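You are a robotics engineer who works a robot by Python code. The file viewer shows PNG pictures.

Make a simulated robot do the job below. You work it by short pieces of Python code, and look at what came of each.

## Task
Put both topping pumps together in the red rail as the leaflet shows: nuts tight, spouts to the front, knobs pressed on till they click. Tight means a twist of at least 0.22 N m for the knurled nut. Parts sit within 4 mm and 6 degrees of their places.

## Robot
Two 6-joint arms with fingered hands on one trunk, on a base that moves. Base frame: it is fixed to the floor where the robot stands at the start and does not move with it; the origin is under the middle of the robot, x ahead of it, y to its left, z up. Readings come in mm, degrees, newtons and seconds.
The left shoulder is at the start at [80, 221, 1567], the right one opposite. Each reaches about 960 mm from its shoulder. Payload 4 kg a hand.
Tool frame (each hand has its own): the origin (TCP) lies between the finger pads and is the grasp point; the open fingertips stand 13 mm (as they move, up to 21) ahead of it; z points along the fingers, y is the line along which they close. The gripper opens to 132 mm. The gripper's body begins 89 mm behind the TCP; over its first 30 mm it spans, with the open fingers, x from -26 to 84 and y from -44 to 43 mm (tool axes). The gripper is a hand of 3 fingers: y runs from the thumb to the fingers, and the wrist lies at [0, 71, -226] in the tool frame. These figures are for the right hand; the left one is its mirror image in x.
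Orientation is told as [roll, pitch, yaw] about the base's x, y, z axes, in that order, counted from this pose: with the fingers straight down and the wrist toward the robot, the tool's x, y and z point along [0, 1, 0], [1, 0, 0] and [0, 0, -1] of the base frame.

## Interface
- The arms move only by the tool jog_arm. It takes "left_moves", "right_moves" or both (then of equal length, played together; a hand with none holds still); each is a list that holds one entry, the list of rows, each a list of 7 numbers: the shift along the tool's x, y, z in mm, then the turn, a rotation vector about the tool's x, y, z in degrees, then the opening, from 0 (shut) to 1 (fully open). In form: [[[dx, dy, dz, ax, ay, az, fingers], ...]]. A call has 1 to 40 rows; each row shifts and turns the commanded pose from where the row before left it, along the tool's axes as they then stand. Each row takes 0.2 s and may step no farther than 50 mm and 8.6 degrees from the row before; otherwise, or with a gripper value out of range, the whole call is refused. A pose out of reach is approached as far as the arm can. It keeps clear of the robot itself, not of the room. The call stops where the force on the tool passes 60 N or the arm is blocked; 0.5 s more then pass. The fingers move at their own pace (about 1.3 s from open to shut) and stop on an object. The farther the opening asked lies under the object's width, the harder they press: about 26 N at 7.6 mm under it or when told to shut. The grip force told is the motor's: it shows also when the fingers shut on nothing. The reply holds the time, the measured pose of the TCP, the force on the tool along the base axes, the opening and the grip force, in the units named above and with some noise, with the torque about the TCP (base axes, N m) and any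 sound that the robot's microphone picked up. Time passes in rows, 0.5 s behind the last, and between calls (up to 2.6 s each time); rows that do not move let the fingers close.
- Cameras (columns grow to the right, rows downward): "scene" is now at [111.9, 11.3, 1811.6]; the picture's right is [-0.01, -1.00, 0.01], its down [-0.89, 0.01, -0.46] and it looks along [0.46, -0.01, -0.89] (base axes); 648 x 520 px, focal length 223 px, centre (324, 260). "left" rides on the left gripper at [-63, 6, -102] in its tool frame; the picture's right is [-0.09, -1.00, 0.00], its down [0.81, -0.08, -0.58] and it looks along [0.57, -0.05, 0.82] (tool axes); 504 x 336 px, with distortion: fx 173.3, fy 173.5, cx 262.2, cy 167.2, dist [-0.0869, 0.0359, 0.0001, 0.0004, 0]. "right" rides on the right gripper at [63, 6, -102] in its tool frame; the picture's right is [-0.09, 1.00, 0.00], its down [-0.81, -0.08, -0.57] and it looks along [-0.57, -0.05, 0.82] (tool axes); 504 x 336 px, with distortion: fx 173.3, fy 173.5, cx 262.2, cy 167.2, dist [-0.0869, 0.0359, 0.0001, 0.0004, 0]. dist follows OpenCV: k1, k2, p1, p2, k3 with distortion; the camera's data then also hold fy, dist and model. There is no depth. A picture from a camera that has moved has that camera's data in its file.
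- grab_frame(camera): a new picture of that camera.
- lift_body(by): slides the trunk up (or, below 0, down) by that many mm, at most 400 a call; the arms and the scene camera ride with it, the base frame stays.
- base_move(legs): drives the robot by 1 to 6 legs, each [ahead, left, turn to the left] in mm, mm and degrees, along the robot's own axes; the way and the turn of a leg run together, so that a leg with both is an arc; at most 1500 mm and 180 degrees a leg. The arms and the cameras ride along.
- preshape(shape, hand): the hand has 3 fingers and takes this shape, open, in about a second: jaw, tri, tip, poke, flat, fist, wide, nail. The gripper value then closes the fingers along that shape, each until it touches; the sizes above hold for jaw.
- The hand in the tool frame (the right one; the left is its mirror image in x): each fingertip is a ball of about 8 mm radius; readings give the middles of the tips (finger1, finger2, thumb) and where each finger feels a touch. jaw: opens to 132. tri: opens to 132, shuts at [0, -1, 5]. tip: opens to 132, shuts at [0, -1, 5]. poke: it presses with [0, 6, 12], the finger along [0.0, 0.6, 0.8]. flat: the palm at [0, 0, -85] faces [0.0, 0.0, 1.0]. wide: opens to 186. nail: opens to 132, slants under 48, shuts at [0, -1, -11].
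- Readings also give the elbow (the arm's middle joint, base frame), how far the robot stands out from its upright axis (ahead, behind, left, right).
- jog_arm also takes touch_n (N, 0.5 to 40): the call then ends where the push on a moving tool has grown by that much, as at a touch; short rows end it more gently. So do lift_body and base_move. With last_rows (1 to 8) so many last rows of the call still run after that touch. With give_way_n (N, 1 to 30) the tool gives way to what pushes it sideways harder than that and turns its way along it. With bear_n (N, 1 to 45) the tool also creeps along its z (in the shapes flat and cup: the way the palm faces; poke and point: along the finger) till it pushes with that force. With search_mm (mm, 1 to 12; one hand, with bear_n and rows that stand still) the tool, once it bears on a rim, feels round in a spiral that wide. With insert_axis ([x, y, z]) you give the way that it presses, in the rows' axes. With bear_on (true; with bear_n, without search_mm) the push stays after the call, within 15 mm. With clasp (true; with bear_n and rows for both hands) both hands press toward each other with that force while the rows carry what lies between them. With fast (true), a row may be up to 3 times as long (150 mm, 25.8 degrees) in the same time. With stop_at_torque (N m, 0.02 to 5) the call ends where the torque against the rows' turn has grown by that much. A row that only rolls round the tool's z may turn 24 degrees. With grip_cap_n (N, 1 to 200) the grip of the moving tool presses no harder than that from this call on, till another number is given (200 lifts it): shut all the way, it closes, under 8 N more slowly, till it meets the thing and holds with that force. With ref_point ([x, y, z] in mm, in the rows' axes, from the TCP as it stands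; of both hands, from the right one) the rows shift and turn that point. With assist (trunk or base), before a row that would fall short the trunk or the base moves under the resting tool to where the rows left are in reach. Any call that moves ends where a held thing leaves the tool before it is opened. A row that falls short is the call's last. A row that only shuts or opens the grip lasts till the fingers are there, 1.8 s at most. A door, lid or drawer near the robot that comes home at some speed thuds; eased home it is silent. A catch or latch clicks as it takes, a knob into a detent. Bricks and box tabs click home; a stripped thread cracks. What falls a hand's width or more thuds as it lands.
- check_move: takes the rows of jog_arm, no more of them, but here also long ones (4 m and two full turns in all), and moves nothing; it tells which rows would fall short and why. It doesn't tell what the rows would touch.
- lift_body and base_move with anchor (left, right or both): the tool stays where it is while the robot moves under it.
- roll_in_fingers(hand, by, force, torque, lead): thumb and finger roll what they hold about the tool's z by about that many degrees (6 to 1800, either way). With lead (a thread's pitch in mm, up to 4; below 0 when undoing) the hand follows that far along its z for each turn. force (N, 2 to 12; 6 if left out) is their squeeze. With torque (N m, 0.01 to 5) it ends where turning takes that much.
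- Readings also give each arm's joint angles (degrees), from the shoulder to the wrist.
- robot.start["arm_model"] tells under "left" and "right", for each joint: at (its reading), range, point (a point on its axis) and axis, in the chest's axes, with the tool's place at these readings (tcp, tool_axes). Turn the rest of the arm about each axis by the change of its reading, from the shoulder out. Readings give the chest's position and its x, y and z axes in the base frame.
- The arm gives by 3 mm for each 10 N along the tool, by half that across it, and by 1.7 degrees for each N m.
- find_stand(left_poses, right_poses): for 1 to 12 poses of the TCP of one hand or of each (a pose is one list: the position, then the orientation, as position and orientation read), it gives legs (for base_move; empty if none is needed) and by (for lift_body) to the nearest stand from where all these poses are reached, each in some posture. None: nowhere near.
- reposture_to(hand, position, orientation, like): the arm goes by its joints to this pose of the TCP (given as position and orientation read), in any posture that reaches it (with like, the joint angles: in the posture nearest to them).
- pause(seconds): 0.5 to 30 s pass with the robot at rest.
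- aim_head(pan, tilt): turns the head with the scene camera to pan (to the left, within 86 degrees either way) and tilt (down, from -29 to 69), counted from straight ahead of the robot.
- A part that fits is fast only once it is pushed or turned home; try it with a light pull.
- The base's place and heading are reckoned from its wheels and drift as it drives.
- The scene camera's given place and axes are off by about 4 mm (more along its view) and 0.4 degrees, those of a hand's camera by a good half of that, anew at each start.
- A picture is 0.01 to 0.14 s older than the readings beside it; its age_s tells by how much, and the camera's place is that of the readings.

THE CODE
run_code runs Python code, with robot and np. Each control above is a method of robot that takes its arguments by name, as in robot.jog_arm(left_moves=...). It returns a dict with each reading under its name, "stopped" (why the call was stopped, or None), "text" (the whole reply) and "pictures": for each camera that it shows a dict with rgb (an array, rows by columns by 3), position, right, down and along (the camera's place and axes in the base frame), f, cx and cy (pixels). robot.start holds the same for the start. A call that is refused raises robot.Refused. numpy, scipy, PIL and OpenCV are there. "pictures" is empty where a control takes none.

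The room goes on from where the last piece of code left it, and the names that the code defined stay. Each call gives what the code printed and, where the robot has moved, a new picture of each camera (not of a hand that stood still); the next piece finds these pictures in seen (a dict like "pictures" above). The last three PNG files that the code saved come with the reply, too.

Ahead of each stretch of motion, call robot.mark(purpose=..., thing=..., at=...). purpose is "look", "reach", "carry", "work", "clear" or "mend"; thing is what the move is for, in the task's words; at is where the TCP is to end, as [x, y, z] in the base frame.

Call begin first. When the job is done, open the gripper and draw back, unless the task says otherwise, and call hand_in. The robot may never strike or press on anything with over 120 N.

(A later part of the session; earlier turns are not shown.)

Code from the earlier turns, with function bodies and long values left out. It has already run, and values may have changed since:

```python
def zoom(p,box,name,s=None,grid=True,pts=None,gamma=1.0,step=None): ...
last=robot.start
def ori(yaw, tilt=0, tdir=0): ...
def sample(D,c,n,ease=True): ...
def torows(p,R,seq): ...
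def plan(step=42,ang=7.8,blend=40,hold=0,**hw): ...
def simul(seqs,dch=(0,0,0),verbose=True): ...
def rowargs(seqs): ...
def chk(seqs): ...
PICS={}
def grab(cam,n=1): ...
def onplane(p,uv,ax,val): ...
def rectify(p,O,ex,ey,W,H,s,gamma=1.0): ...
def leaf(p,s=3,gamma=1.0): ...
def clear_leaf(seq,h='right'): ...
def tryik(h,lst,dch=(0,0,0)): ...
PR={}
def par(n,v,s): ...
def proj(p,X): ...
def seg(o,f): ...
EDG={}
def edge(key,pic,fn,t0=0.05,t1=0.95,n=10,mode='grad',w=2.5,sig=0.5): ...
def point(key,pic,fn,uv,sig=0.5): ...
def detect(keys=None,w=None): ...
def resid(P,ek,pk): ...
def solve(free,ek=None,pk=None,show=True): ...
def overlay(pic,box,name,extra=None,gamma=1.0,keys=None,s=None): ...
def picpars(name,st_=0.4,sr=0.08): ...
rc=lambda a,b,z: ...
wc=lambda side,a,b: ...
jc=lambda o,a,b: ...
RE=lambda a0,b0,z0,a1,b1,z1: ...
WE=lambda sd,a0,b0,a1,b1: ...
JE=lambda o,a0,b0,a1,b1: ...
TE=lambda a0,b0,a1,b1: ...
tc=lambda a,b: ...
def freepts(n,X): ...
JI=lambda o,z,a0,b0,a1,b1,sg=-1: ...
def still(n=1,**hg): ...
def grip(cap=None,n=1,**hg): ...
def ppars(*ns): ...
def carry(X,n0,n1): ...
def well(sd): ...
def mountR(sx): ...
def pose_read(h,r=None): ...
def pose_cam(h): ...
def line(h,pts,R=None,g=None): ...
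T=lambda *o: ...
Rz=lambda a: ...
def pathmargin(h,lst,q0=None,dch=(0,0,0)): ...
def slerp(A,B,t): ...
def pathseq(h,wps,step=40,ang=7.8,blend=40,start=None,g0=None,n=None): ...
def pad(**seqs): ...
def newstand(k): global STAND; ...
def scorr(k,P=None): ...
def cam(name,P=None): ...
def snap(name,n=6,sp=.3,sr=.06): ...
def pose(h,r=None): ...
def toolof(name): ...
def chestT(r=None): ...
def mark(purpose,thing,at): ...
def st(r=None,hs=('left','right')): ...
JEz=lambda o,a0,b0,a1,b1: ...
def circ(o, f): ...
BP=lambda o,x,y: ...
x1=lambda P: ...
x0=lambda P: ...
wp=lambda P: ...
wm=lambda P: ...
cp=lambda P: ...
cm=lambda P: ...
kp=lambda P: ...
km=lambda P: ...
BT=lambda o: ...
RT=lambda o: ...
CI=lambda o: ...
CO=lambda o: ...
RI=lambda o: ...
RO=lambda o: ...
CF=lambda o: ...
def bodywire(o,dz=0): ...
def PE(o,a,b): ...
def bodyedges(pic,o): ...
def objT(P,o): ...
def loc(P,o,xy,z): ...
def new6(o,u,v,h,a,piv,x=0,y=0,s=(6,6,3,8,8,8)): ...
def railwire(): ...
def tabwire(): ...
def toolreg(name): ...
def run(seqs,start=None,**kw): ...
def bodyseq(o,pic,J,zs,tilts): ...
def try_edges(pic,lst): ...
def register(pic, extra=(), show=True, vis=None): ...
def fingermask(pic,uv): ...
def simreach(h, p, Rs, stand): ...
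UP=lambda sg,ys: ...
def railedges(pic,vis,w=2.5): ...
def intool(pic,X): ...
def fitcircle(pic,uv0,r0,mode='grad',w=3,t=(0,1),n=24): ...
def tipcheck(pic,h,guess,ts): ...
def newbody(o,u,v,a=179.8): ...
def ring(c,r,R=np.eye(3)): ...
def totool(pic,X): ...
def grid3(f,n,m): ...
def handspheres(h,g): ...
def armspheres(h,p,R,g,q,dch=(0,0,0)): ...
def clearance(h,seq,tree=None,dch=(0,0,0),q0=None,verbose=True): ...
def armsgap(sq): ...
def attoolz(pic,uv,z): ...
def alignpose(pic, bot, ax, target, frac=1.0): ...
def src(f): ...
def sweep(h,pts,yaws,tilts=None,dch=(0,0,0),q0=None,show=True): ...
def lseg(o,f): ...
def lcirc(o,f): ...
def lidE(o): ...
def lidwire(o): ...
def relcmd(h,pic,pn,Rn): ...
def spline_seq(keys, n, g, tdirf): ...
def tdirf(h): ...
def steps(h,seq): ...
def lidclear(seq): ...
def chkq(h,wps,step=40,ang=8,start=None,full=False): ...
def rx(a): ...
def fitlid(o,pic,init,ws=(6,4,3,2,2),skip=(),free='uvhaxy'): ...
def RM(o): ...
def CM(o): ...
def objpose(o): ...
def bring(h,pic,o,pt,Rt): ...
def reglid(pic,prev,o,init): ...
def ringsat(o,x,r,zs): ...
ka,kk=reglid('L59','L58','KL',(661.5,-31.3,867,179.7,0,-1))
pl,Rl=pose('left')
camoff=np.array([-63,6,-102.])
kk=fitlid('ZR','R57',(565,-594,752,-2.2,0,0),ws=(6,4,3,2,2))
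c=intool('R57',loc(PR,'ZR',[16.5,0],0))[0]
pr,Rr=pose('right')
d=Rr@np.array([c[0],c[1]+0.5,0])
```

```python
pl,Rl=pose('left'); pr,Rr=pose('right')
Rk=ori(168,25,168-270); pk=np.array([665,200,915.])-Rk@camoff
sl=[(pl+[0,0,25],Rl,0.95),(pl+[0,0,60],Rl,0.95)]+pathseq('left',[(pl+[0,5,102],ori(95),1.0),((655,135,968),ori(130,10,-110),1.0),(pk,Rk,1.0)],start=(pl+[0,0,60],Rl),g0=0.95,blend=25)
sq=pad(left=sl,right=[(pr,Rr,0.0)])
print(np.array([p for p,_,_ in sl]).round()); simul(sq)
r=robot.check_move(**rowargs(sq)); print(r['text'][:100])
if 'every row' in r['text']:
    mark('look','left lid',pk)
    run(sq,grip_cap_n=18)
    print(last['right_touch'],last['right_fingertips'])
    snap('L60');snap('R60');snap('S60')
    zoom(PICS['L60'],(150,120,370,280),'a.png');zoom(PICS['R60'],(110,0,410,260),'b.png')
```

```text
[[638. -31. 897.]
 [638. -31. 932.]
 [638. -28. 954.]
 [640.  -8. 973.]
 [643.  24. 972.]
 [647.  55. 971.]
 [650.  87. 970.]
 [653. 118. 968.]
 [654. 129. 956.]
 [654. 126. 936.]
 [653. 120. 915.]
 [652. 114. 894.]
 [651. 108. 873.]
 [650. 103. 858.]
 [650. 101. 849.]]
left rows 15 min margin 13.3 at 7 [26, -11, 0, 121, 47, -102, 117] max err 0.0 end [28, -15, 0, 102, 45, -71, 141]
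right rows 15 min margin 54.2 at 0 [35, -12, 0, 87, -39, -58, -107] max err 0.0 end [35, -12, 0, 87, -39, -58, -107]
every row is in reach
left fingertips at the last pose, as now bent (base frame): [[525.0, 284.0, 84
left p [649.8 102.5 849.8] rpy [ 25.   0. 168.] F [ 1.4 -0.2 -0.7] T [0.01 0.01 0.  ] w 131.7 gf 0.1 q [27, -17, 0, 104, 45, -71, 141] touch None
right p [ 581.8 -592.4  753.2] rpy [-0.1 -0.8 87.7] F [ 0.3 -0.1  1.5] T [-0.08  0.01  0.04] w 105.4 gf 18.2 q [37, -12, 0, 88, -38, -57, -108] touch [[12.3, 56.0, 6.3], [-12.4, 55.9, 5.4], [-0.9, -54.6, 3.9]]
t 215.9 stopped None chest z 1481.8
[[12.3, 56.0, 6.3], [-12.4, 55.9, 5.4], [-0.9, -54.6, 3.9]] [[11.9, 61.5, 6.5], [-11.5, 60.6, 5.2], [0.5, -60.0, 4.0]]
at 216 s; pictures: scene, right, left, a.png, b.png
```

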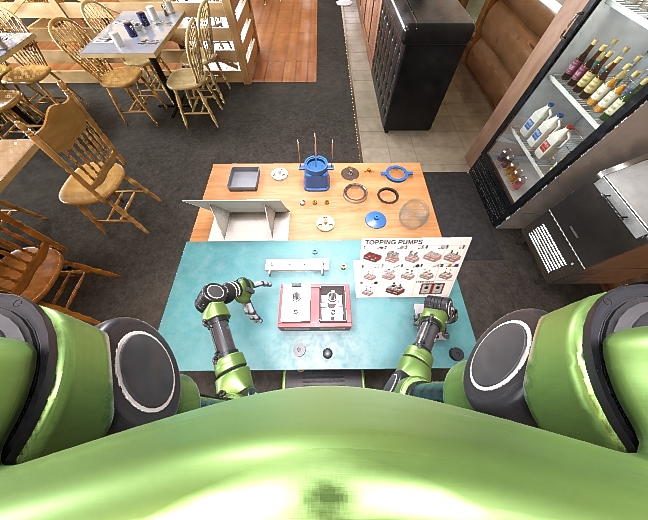

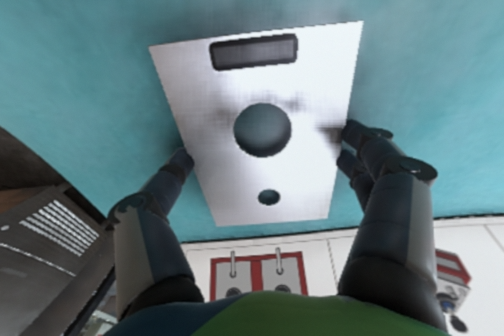

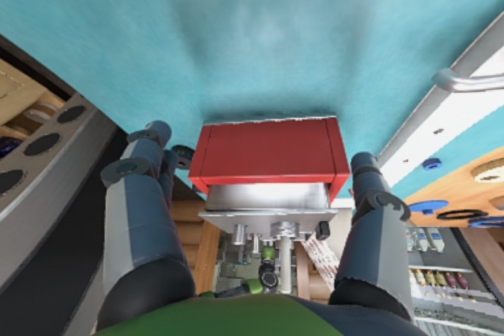

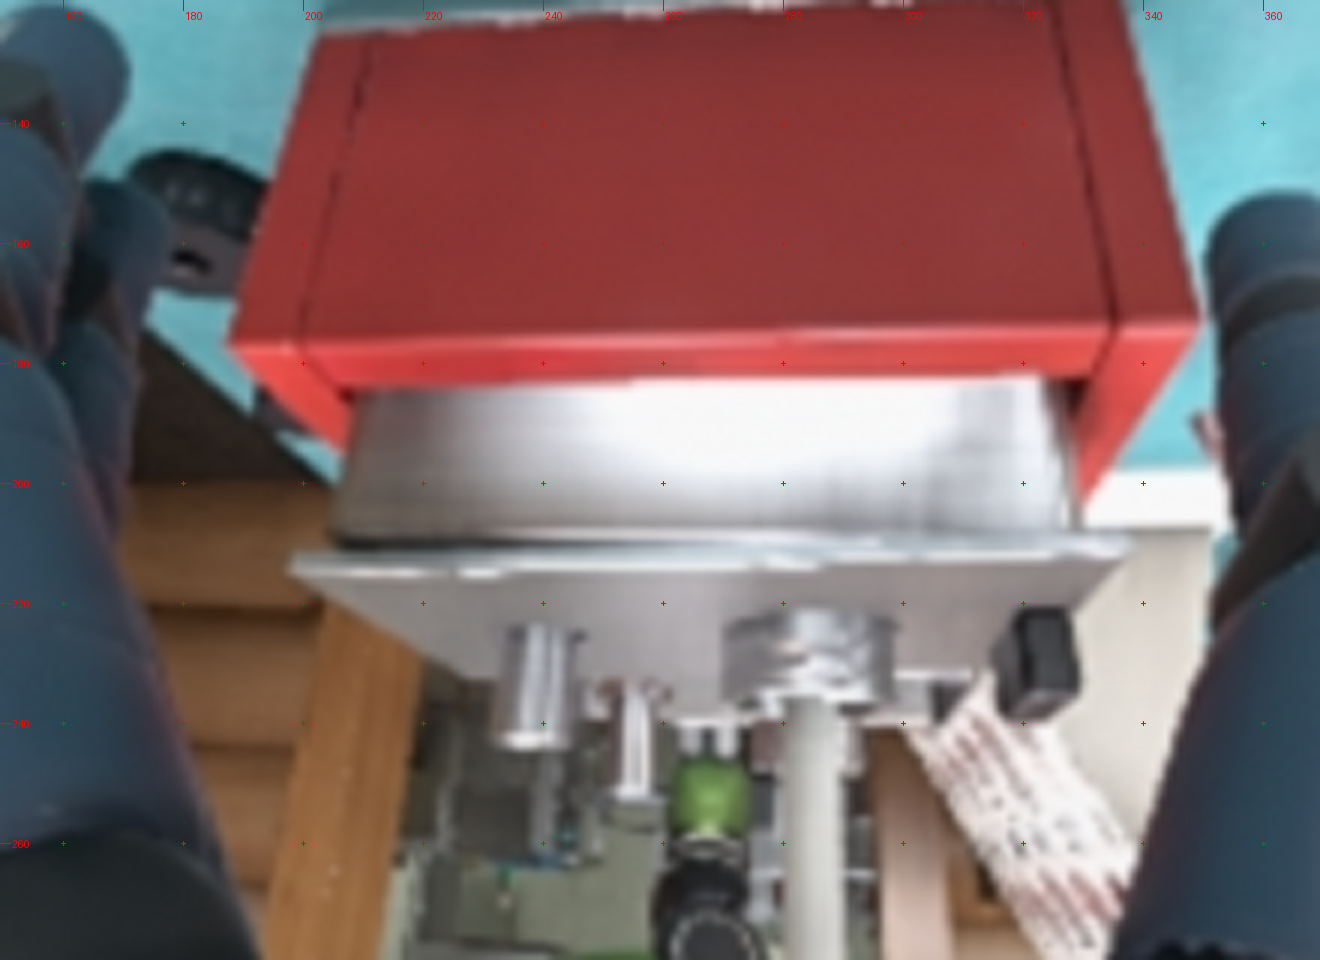

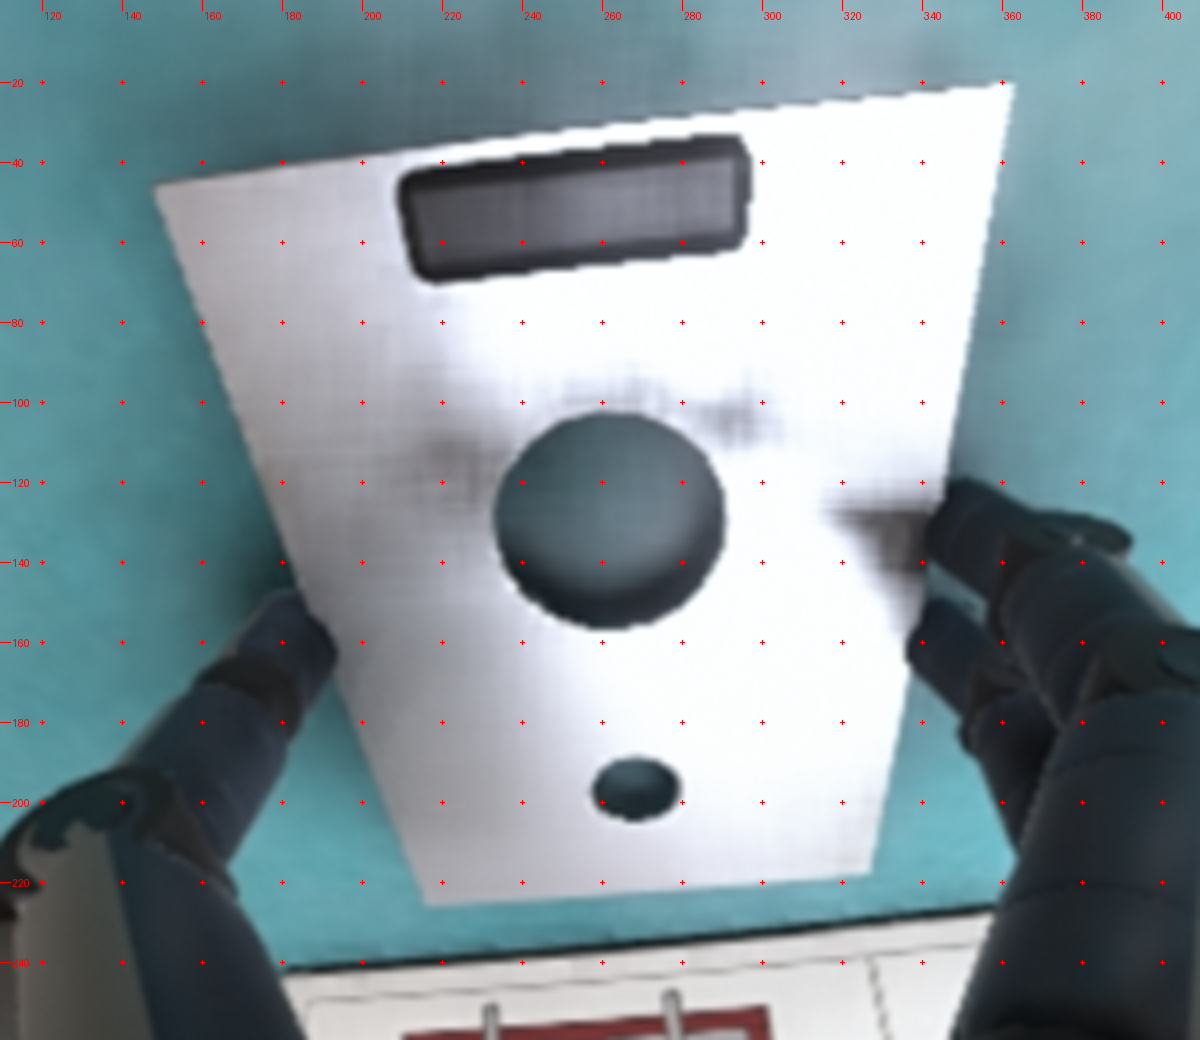

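```python
for k in ppars('L60'): pass
RV=lambda sx,sy: seg('r',lambda P:None) 
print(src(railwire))
def railpt(x,y,z): return np.r_[np.array([PR['ru'],PR['rv']])+Rz(PR['ra'])[:2,:2]@[x,y],z]
def rseg(a,b):
    def fn(P,t):
        A=railpt(a[0]*P['rD'],a[1]*P['rW'],a[2]);B=railpt(b[0]*P['rD'],b[1]*P['rW'],b[2]); t=np.atleast_1d(t)
        return A[None]+(B-A)[None]*t[:,None]
    return fn
for k in ppars('L60'): par(k,0,2.0 if '_t' in k else 0.3)
ka=try_edges('L60',[(rseg((-1,1,834),(1,1,834)),.05,.95,10,'up',3),(rseg((-1,1,760),(-1,1,834)),.1,.95,6,'red',3),(rseg((1,1,760),(1,1,834)),.1,.95,6,'red',3),(rseg((-1,1,834),(-1,-1,834)),.03,.15,4,'red',3),(rseg((1,1,834),(1,-1,834)),.03,.25,6,'red',3)])
EDG[ka[0]]['mode']='ridge'
for w in (4,3,2): detect(ka,w=w); solve(ppars('L60'),ka,[],show=(w==2))
print({k:round(PR[k],2) for k in ppars('L60')})
def vline(o,x,y,z0,z1): return loc(PR,o,[[x,y],[x,y]],np.array([z0,z1])-(PR[o+'h']-856))
ex=lidwire('KL')+list(railwire())+[vline('BL',60.3+s*8.5,0,862,893.5) for s in (-1,1)]+[vline('BL',s*17.8,0,862,884.4) for s in (-1,1)]+ringsat('BL',0,17.8,[884.4])+ringsat('BL',60.3,8.5,[893.5])
overlay('L60',(185,170,350,270),'a.png',extra=ex,keys=ka)
zoom(PICS['L60'],(190,195,270,250),'b.png')
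zoom(PICS['L60'],(265,195,345,250),'c.png')
```

```text
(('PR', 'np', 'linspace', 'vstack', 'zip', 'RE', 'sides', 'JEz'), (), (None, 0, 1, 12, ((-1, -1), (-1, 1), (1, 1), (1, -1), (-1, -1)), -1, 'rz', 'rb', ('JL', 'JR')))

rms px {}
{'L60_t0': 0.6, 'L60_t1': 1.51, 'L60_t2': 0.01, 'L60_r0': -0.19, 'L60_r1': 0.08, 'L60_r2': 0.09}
at 216 s; pictures: a.png, b.png, c.png
```

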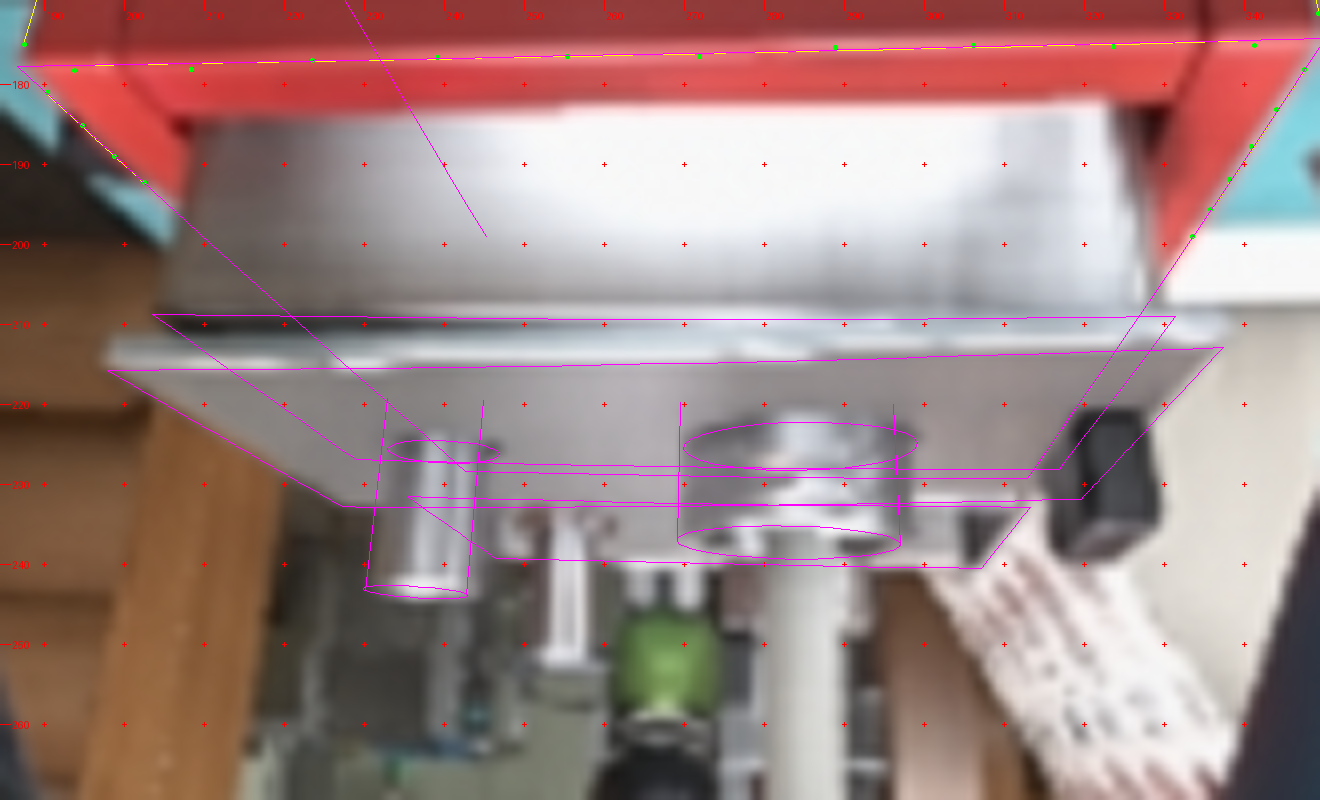

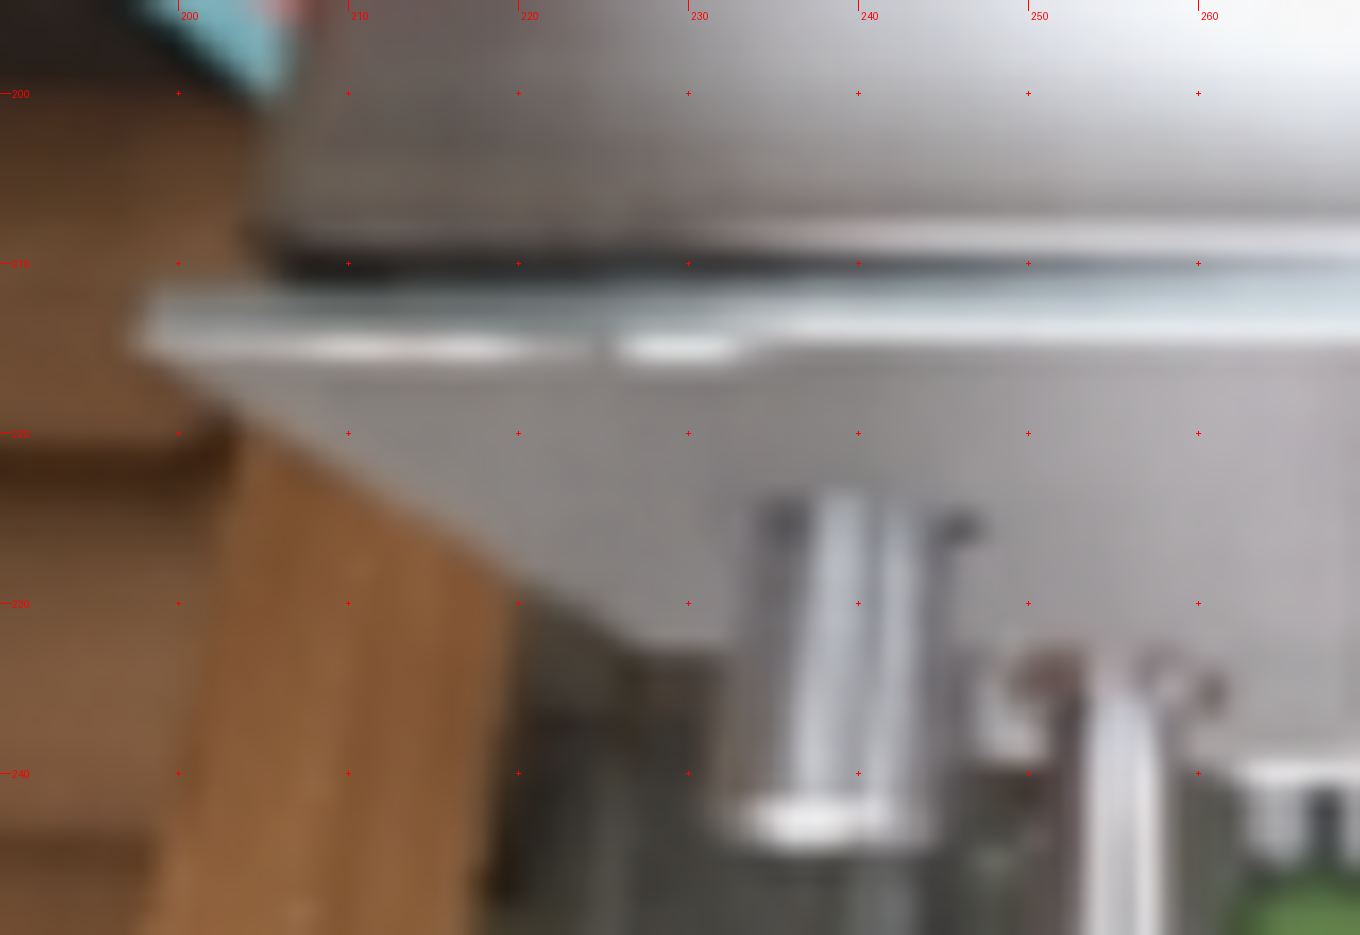

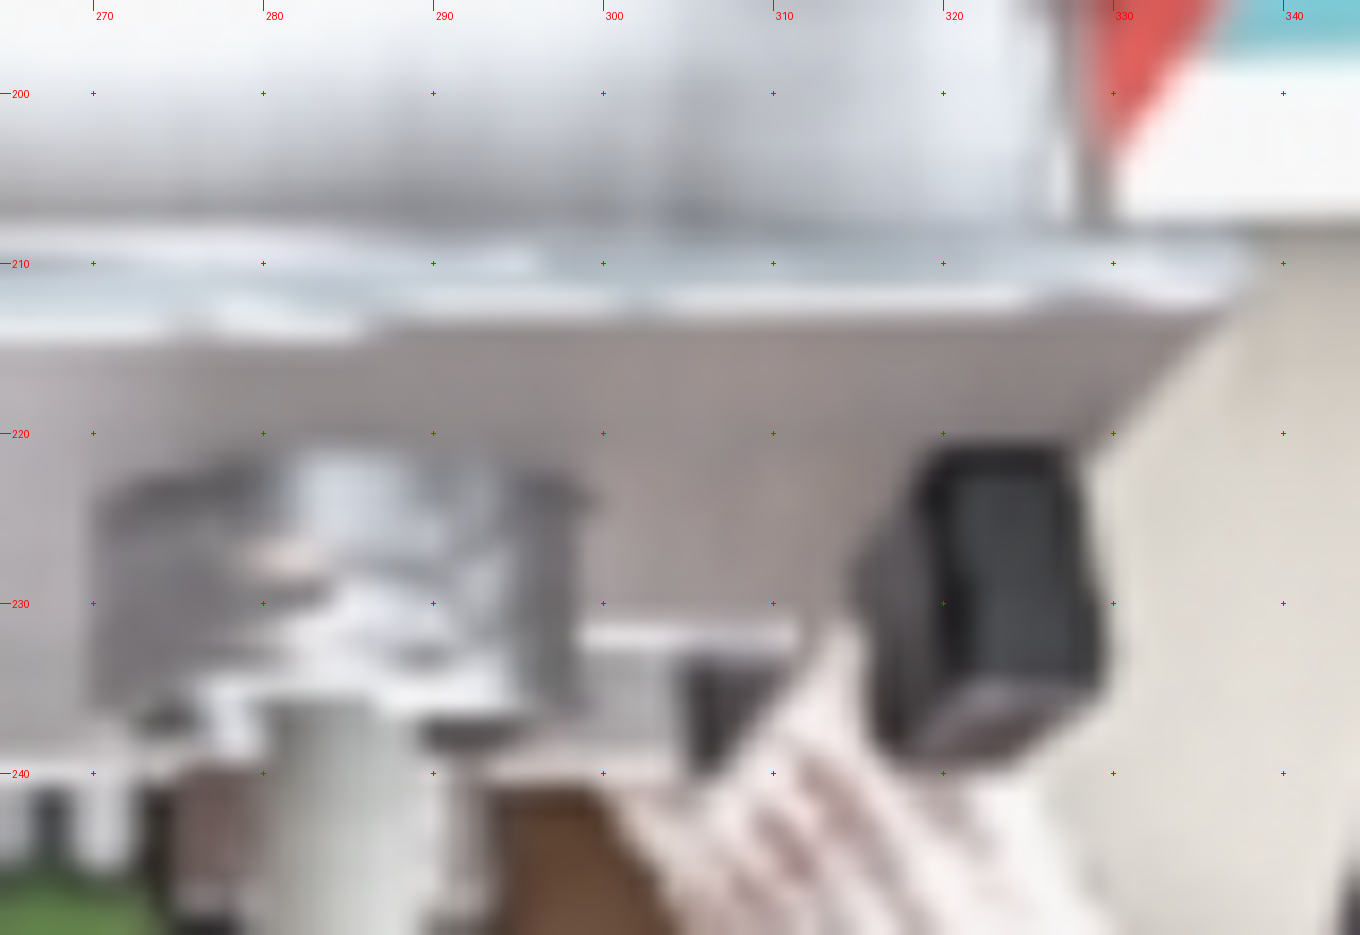

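```python
zoom(PICS['L59'],(410,105,504,195),'a.png',gamma=0.7)
zoom(PICS['L54'],(350,80,410,135),'b.png',gamma=0.8)
zoom(PICS['L59'],(225,85,315,175),'c.png',gamma=1.0)
```

```text
at 216 s; pictures: a.png, b.png, c.png
```

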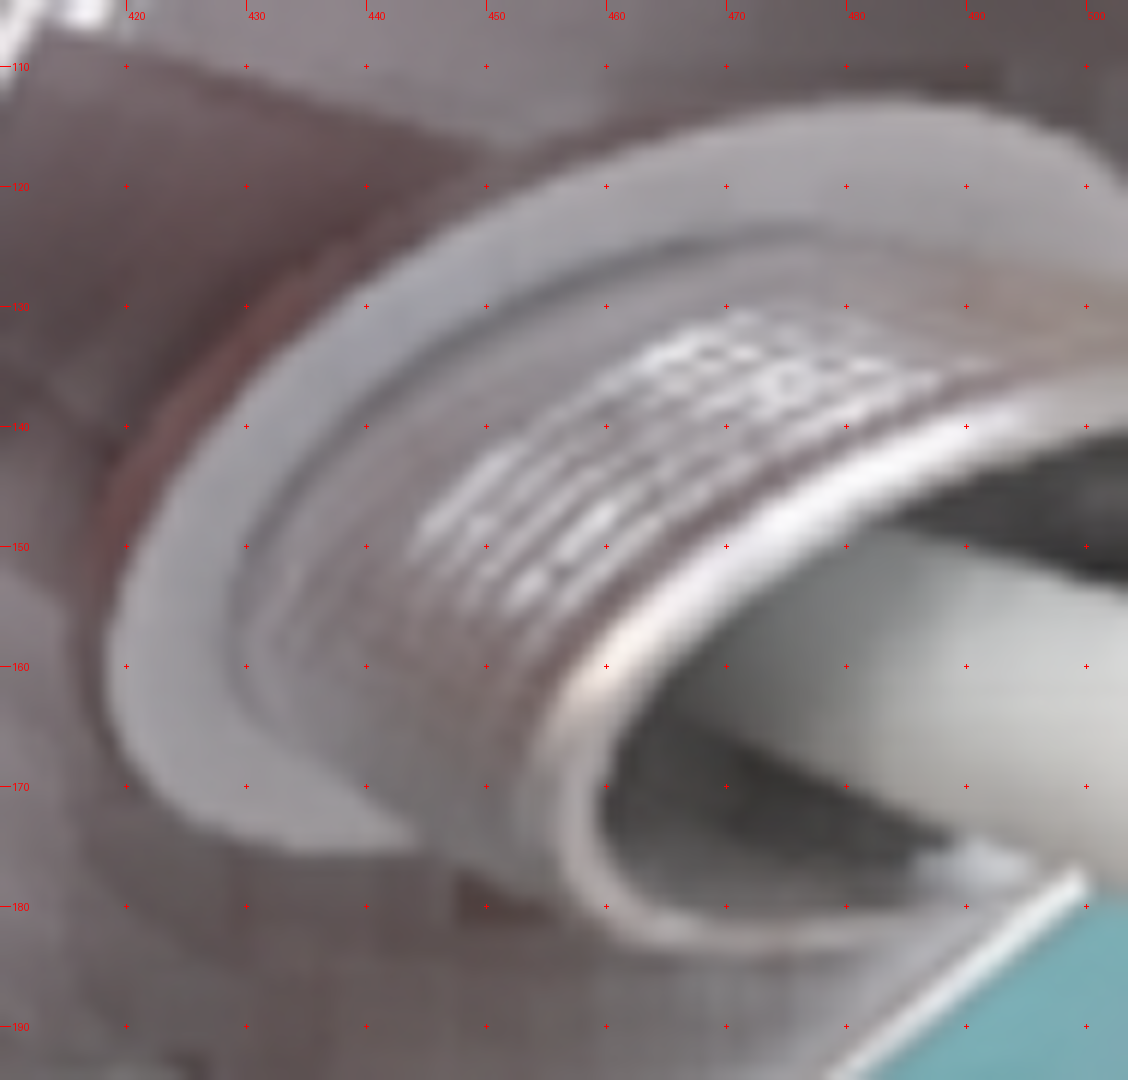

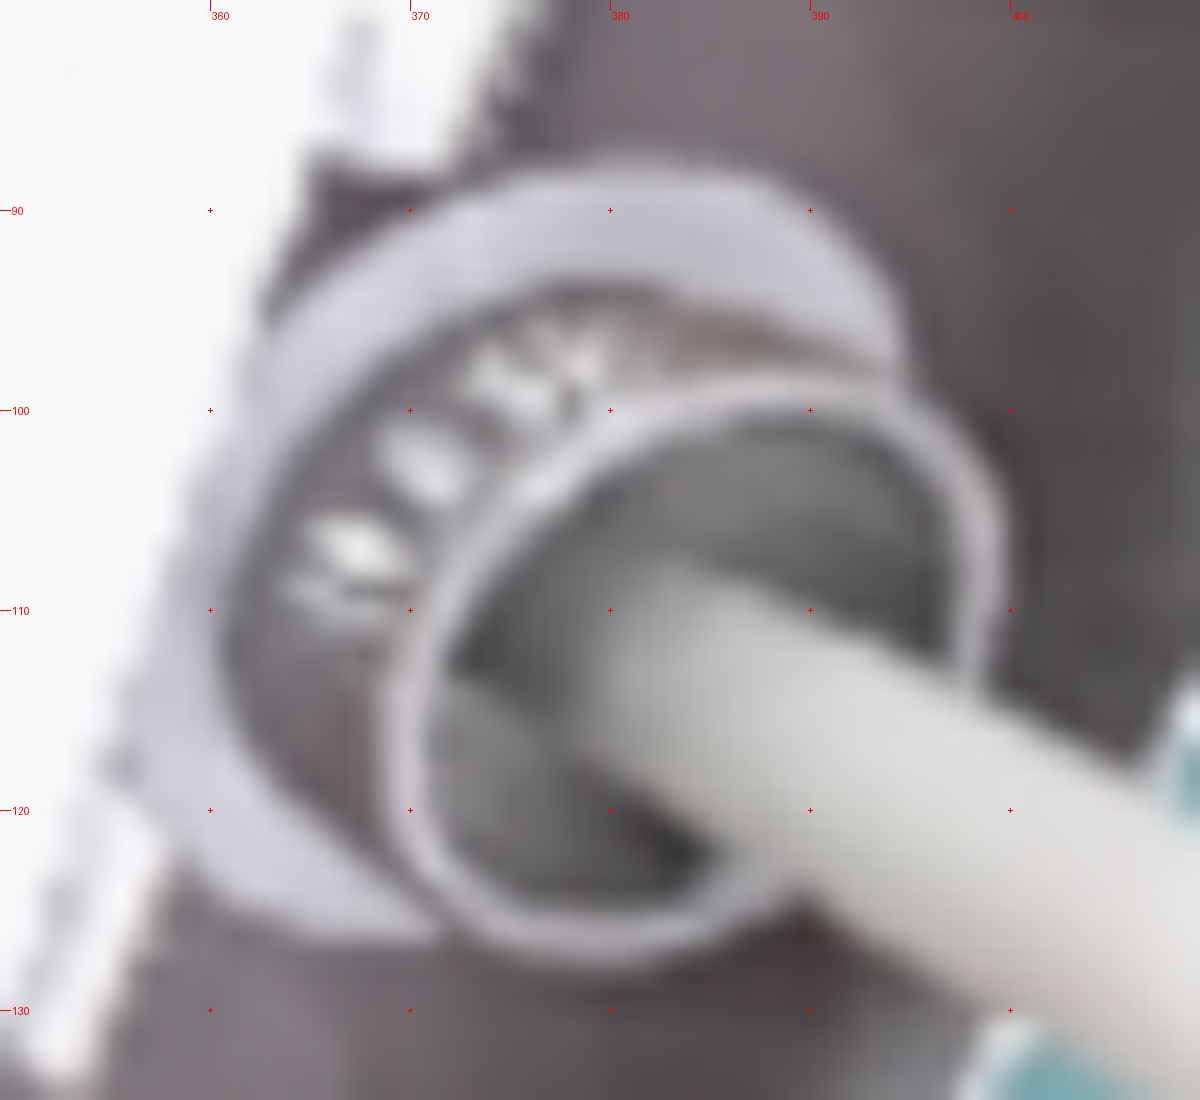

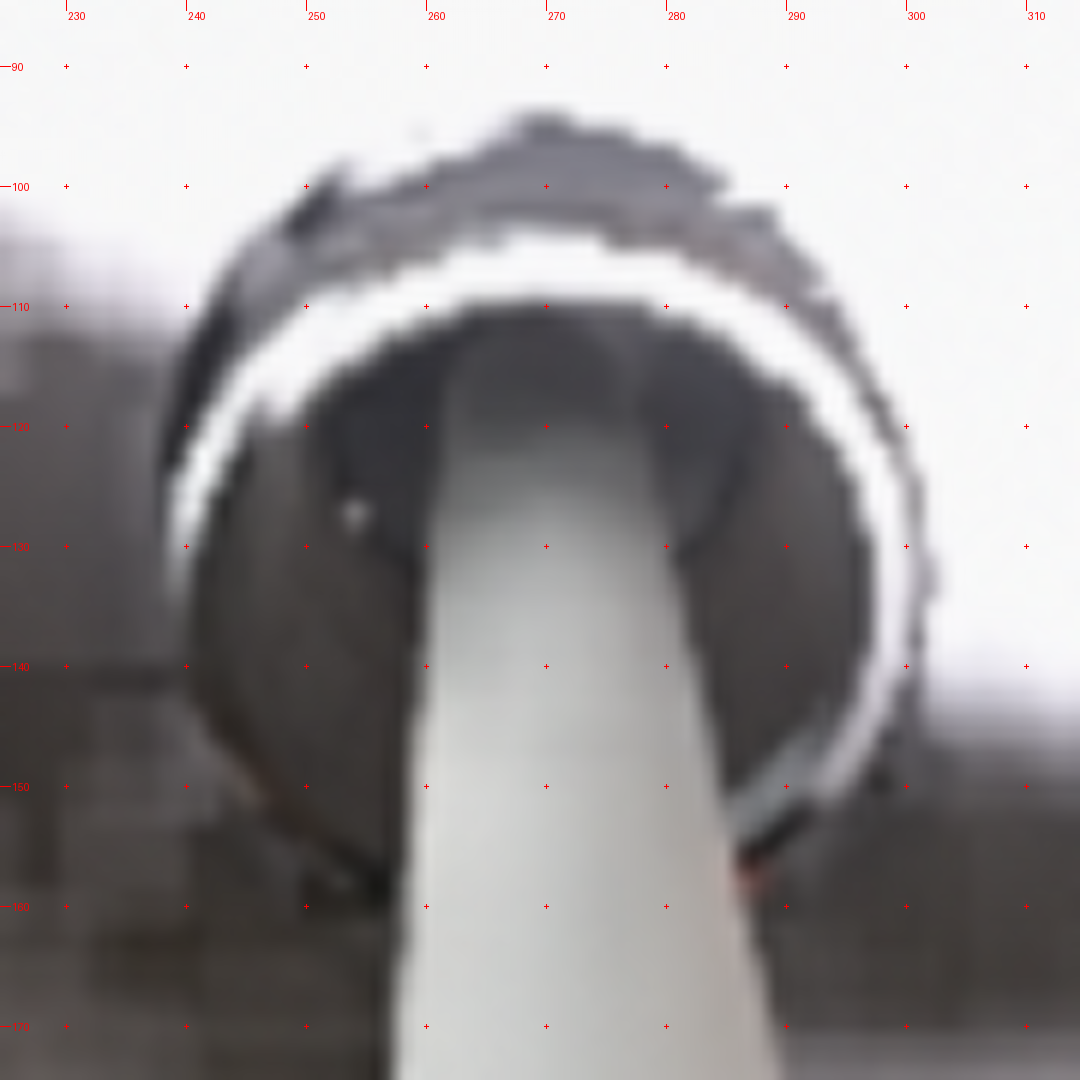

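```python
par('rcz',846,6);par('rcr',13.5,2)
def RC(o): return lcirc(o,lambda P:(P['rix'],0,P['rcz'],P['rcr']))
def FC(o): return lcirc(o,lambda P:(0,0,P['bfz'],P['bfr']))
sv=dict(PR)
for pic in ('L44','L42'):
    ka=railedges(pic,[(0,.02,.4,8),(3,.05,.95,10),(2,.02,.3,8),(4,.15,.85,8),(6,.15,.7,8),(5,.08,.92,12),(7,.08,.3,4),(7,.62,.75,4)],2)
    detect(ka,w=2.5); 
    overlay(pic,(170,10,360,200),'a.png' if pic=='L44' else 'b.png',keys=ka,extra=[RC('BL')(PR,np.linspace(0,1,30)),FC('BL')(PR,np.linspace(0,1,30))])
```

```text
at 216 s; pictures: a.png, b.png
```

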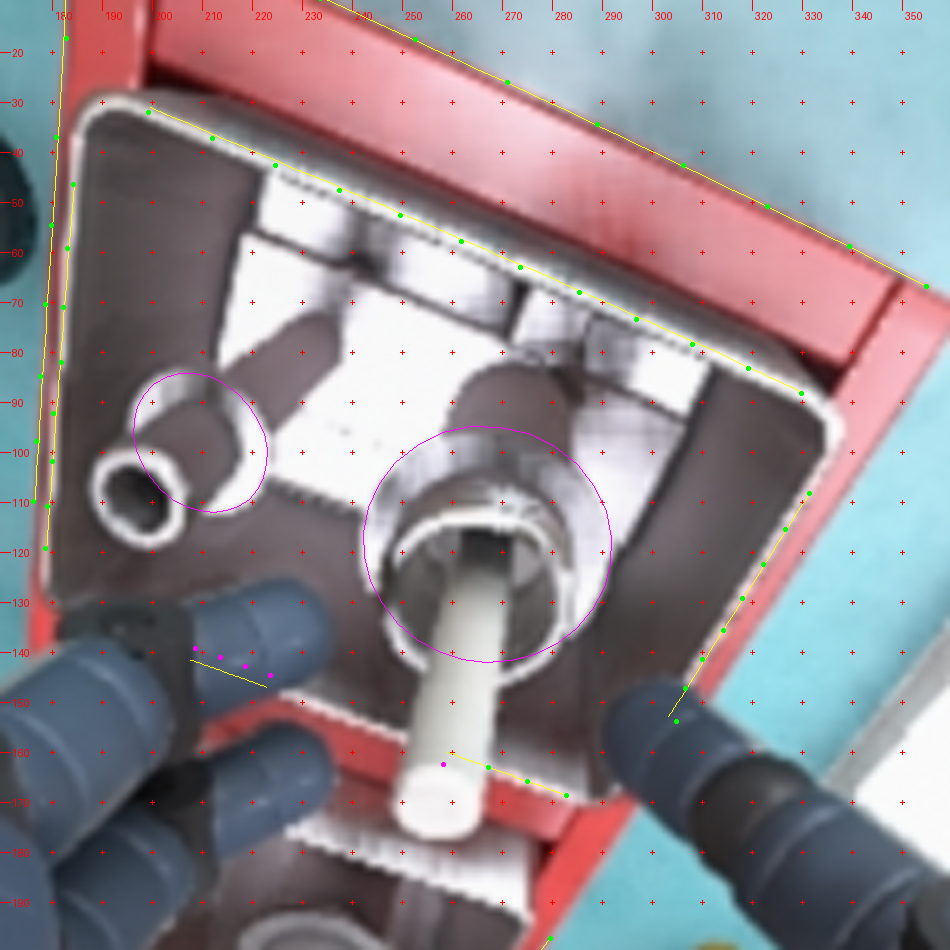

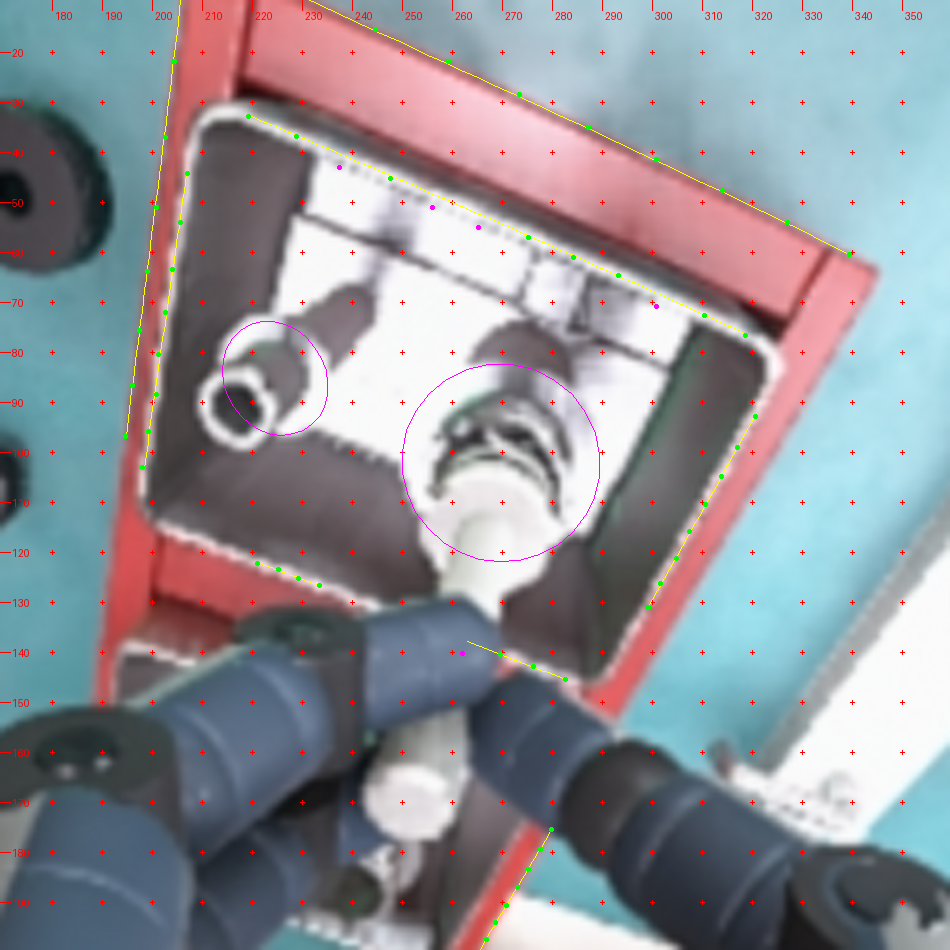

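```python
def arcs(pic,o,spec):
    return try_edges(pic,[(f(o),a,b,n,m,2.5) for f,a,b,n,m in spec])
t=np.linspace(0,1,9)[:-1]
for pic in ('L59','L55'):
    print(pic); print(proj(cam(pic),RC('BR')(PR,t)).round()); print(proj(cam(pic),FC('BR')(PR,t)).round())
ex=[RC('BR')(PR,np.linspace(0,1,30)),FC('BR')(PR,np.linspace(0,1,30)),RM('BR')(PR,np.linspace(0,1,30)),CM('BR')(PR,np.linspace(0,1,30))]
overlay('L59',(390,100,504,250),'a.png',keys=[],extra=ex,gamma=0.7)
overlay('L54',(335,75,415,175),'b.png',keys=[],extra=ex,gamma=0.7)
```

```text
L59
[[403. 215.]
 [414. 213.]
 [424. 206.]
 [426. 198.]
 [418. 194.]
 [406. 197.]
 [397. 204.]
 [396. 212.]]
[[431. 173.]
 [458. 167.]
 [486. 148.]
 [499. 123.]
 [479. 110.]
 [443. 120.]
 [419. 143.]
 [415. 164.]]
L55
[[386. 192.]
 [396. 190.]
 [403. 183.]
 [404. 176.]
 [398. 172.]
 [387. 175.]
 [380. 182.]
 [380. 189.]]
[[406. 153.]
 [428. 148.]
 [447. 130.]
 [453. 110.]
 [437.  99.]
 [411. 107.]
 [394. 126.]
 [393. 145.]]
at 216 s; pictures: a.png, b.png
```

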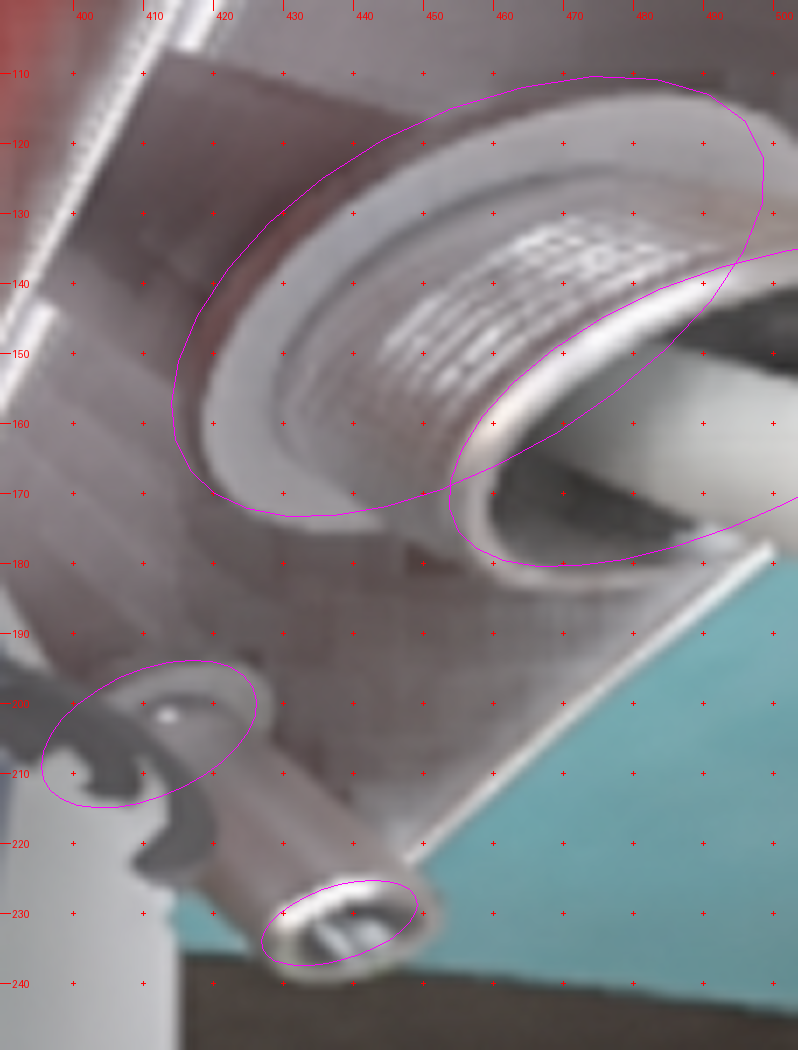

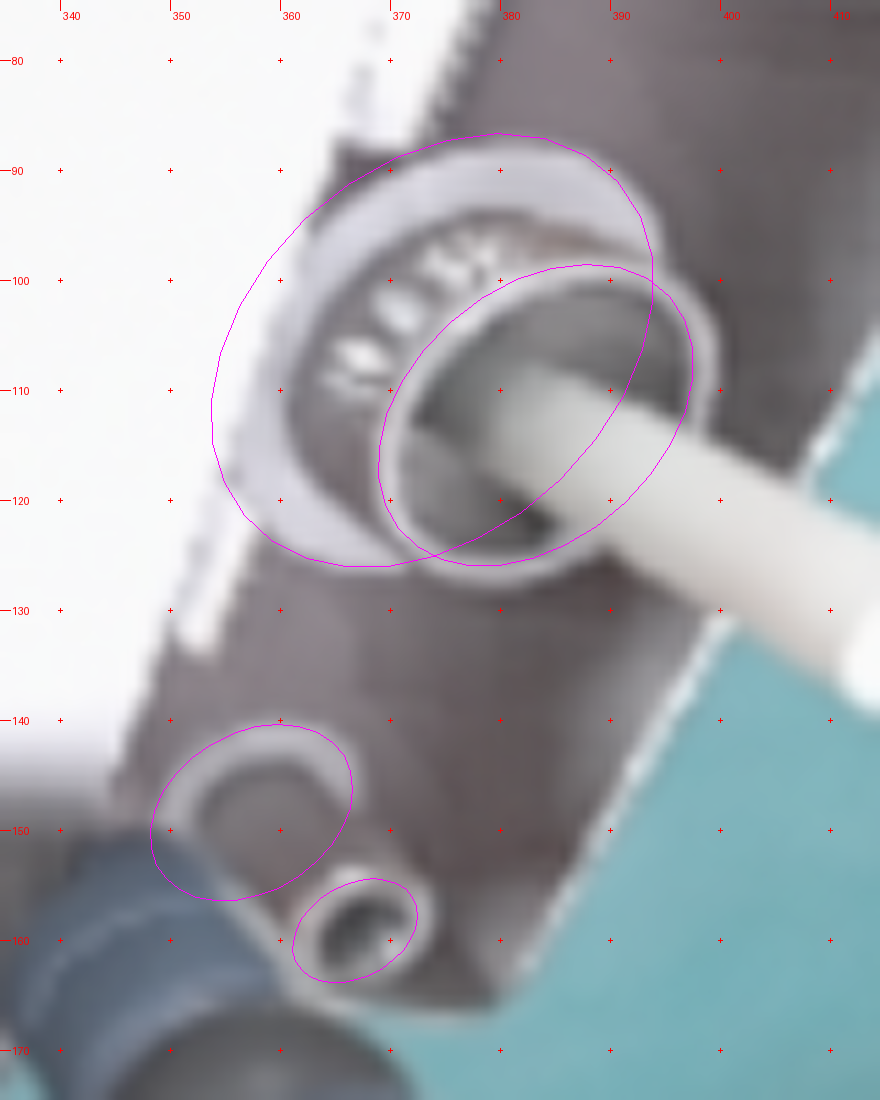

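```python
pl,Rl=pose('left')
Rg=ori(89.8)@rx(-1.0); pg=np.array([618.5,-31.3,873.2])
sl=pathseq('left',[((650,130,965),ori(130,10,-110),1.0),((622,-10,975),ori(95),0.95),(pg+[0,0,85],Rg,0.95)],blend=25)
sl+=[(pg+[0,0,z],Rg,0.95) for z in (60,35,15,5,0)]
sq={'left':sl}
print(np.array([p for p,_,_ in sl]).round()); simul(sq)
r=robot.check_move(**rowargs(sq)); print(r['text'][:100])
if 'every row' in r['text']:
    mark('mend','left lid',pg)
    run(sq)
    snap('L61')
    zoom(PICS['L61'],(140,0,460,260),'a.png')
```

```text
[[650. 106. 863.]
 [650. 111. 885.]
 [650. 116. 906.]
 [650. 121. 928.]
 [650. 125. 949.]
 [648. 118. 963.]
 [642.  92. 968.]
 [636.  62. 970.]
 [631.  33. 972.]
 [625.   4. 974.]
 [621. -19. 967.]
 [618. -31. 958.]
 [618. -31. 933.]
 [618. -31. 908.]
 [618. -31. 888.]
 [618. -31. 878.]
 [618. -31. 873.]]
left rows 17 min margin 13.4 at 6 [21, -13, 0, 123, 46, -102, 115] max err 0.0 end [-9, -17, 0, 112, 39, -88, 100]
every row is in reach
left fingertips at the last pose, as now bent (base frame): [[595.0, 219.0, 87
left p [619.6 -33.  874.8] rpy [ 0.  -1.1 89.8] F [ 0.3 -0.5 -0.1] T [-0.02  0.01 -0.03] w 125.3 gf 0.1 q [-12, -18, 0, 113, 38, -86, 102] touch None
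t 219.7 stopped None chest z 1481.8
at 220 s; pictures: scene, left, a.png
```

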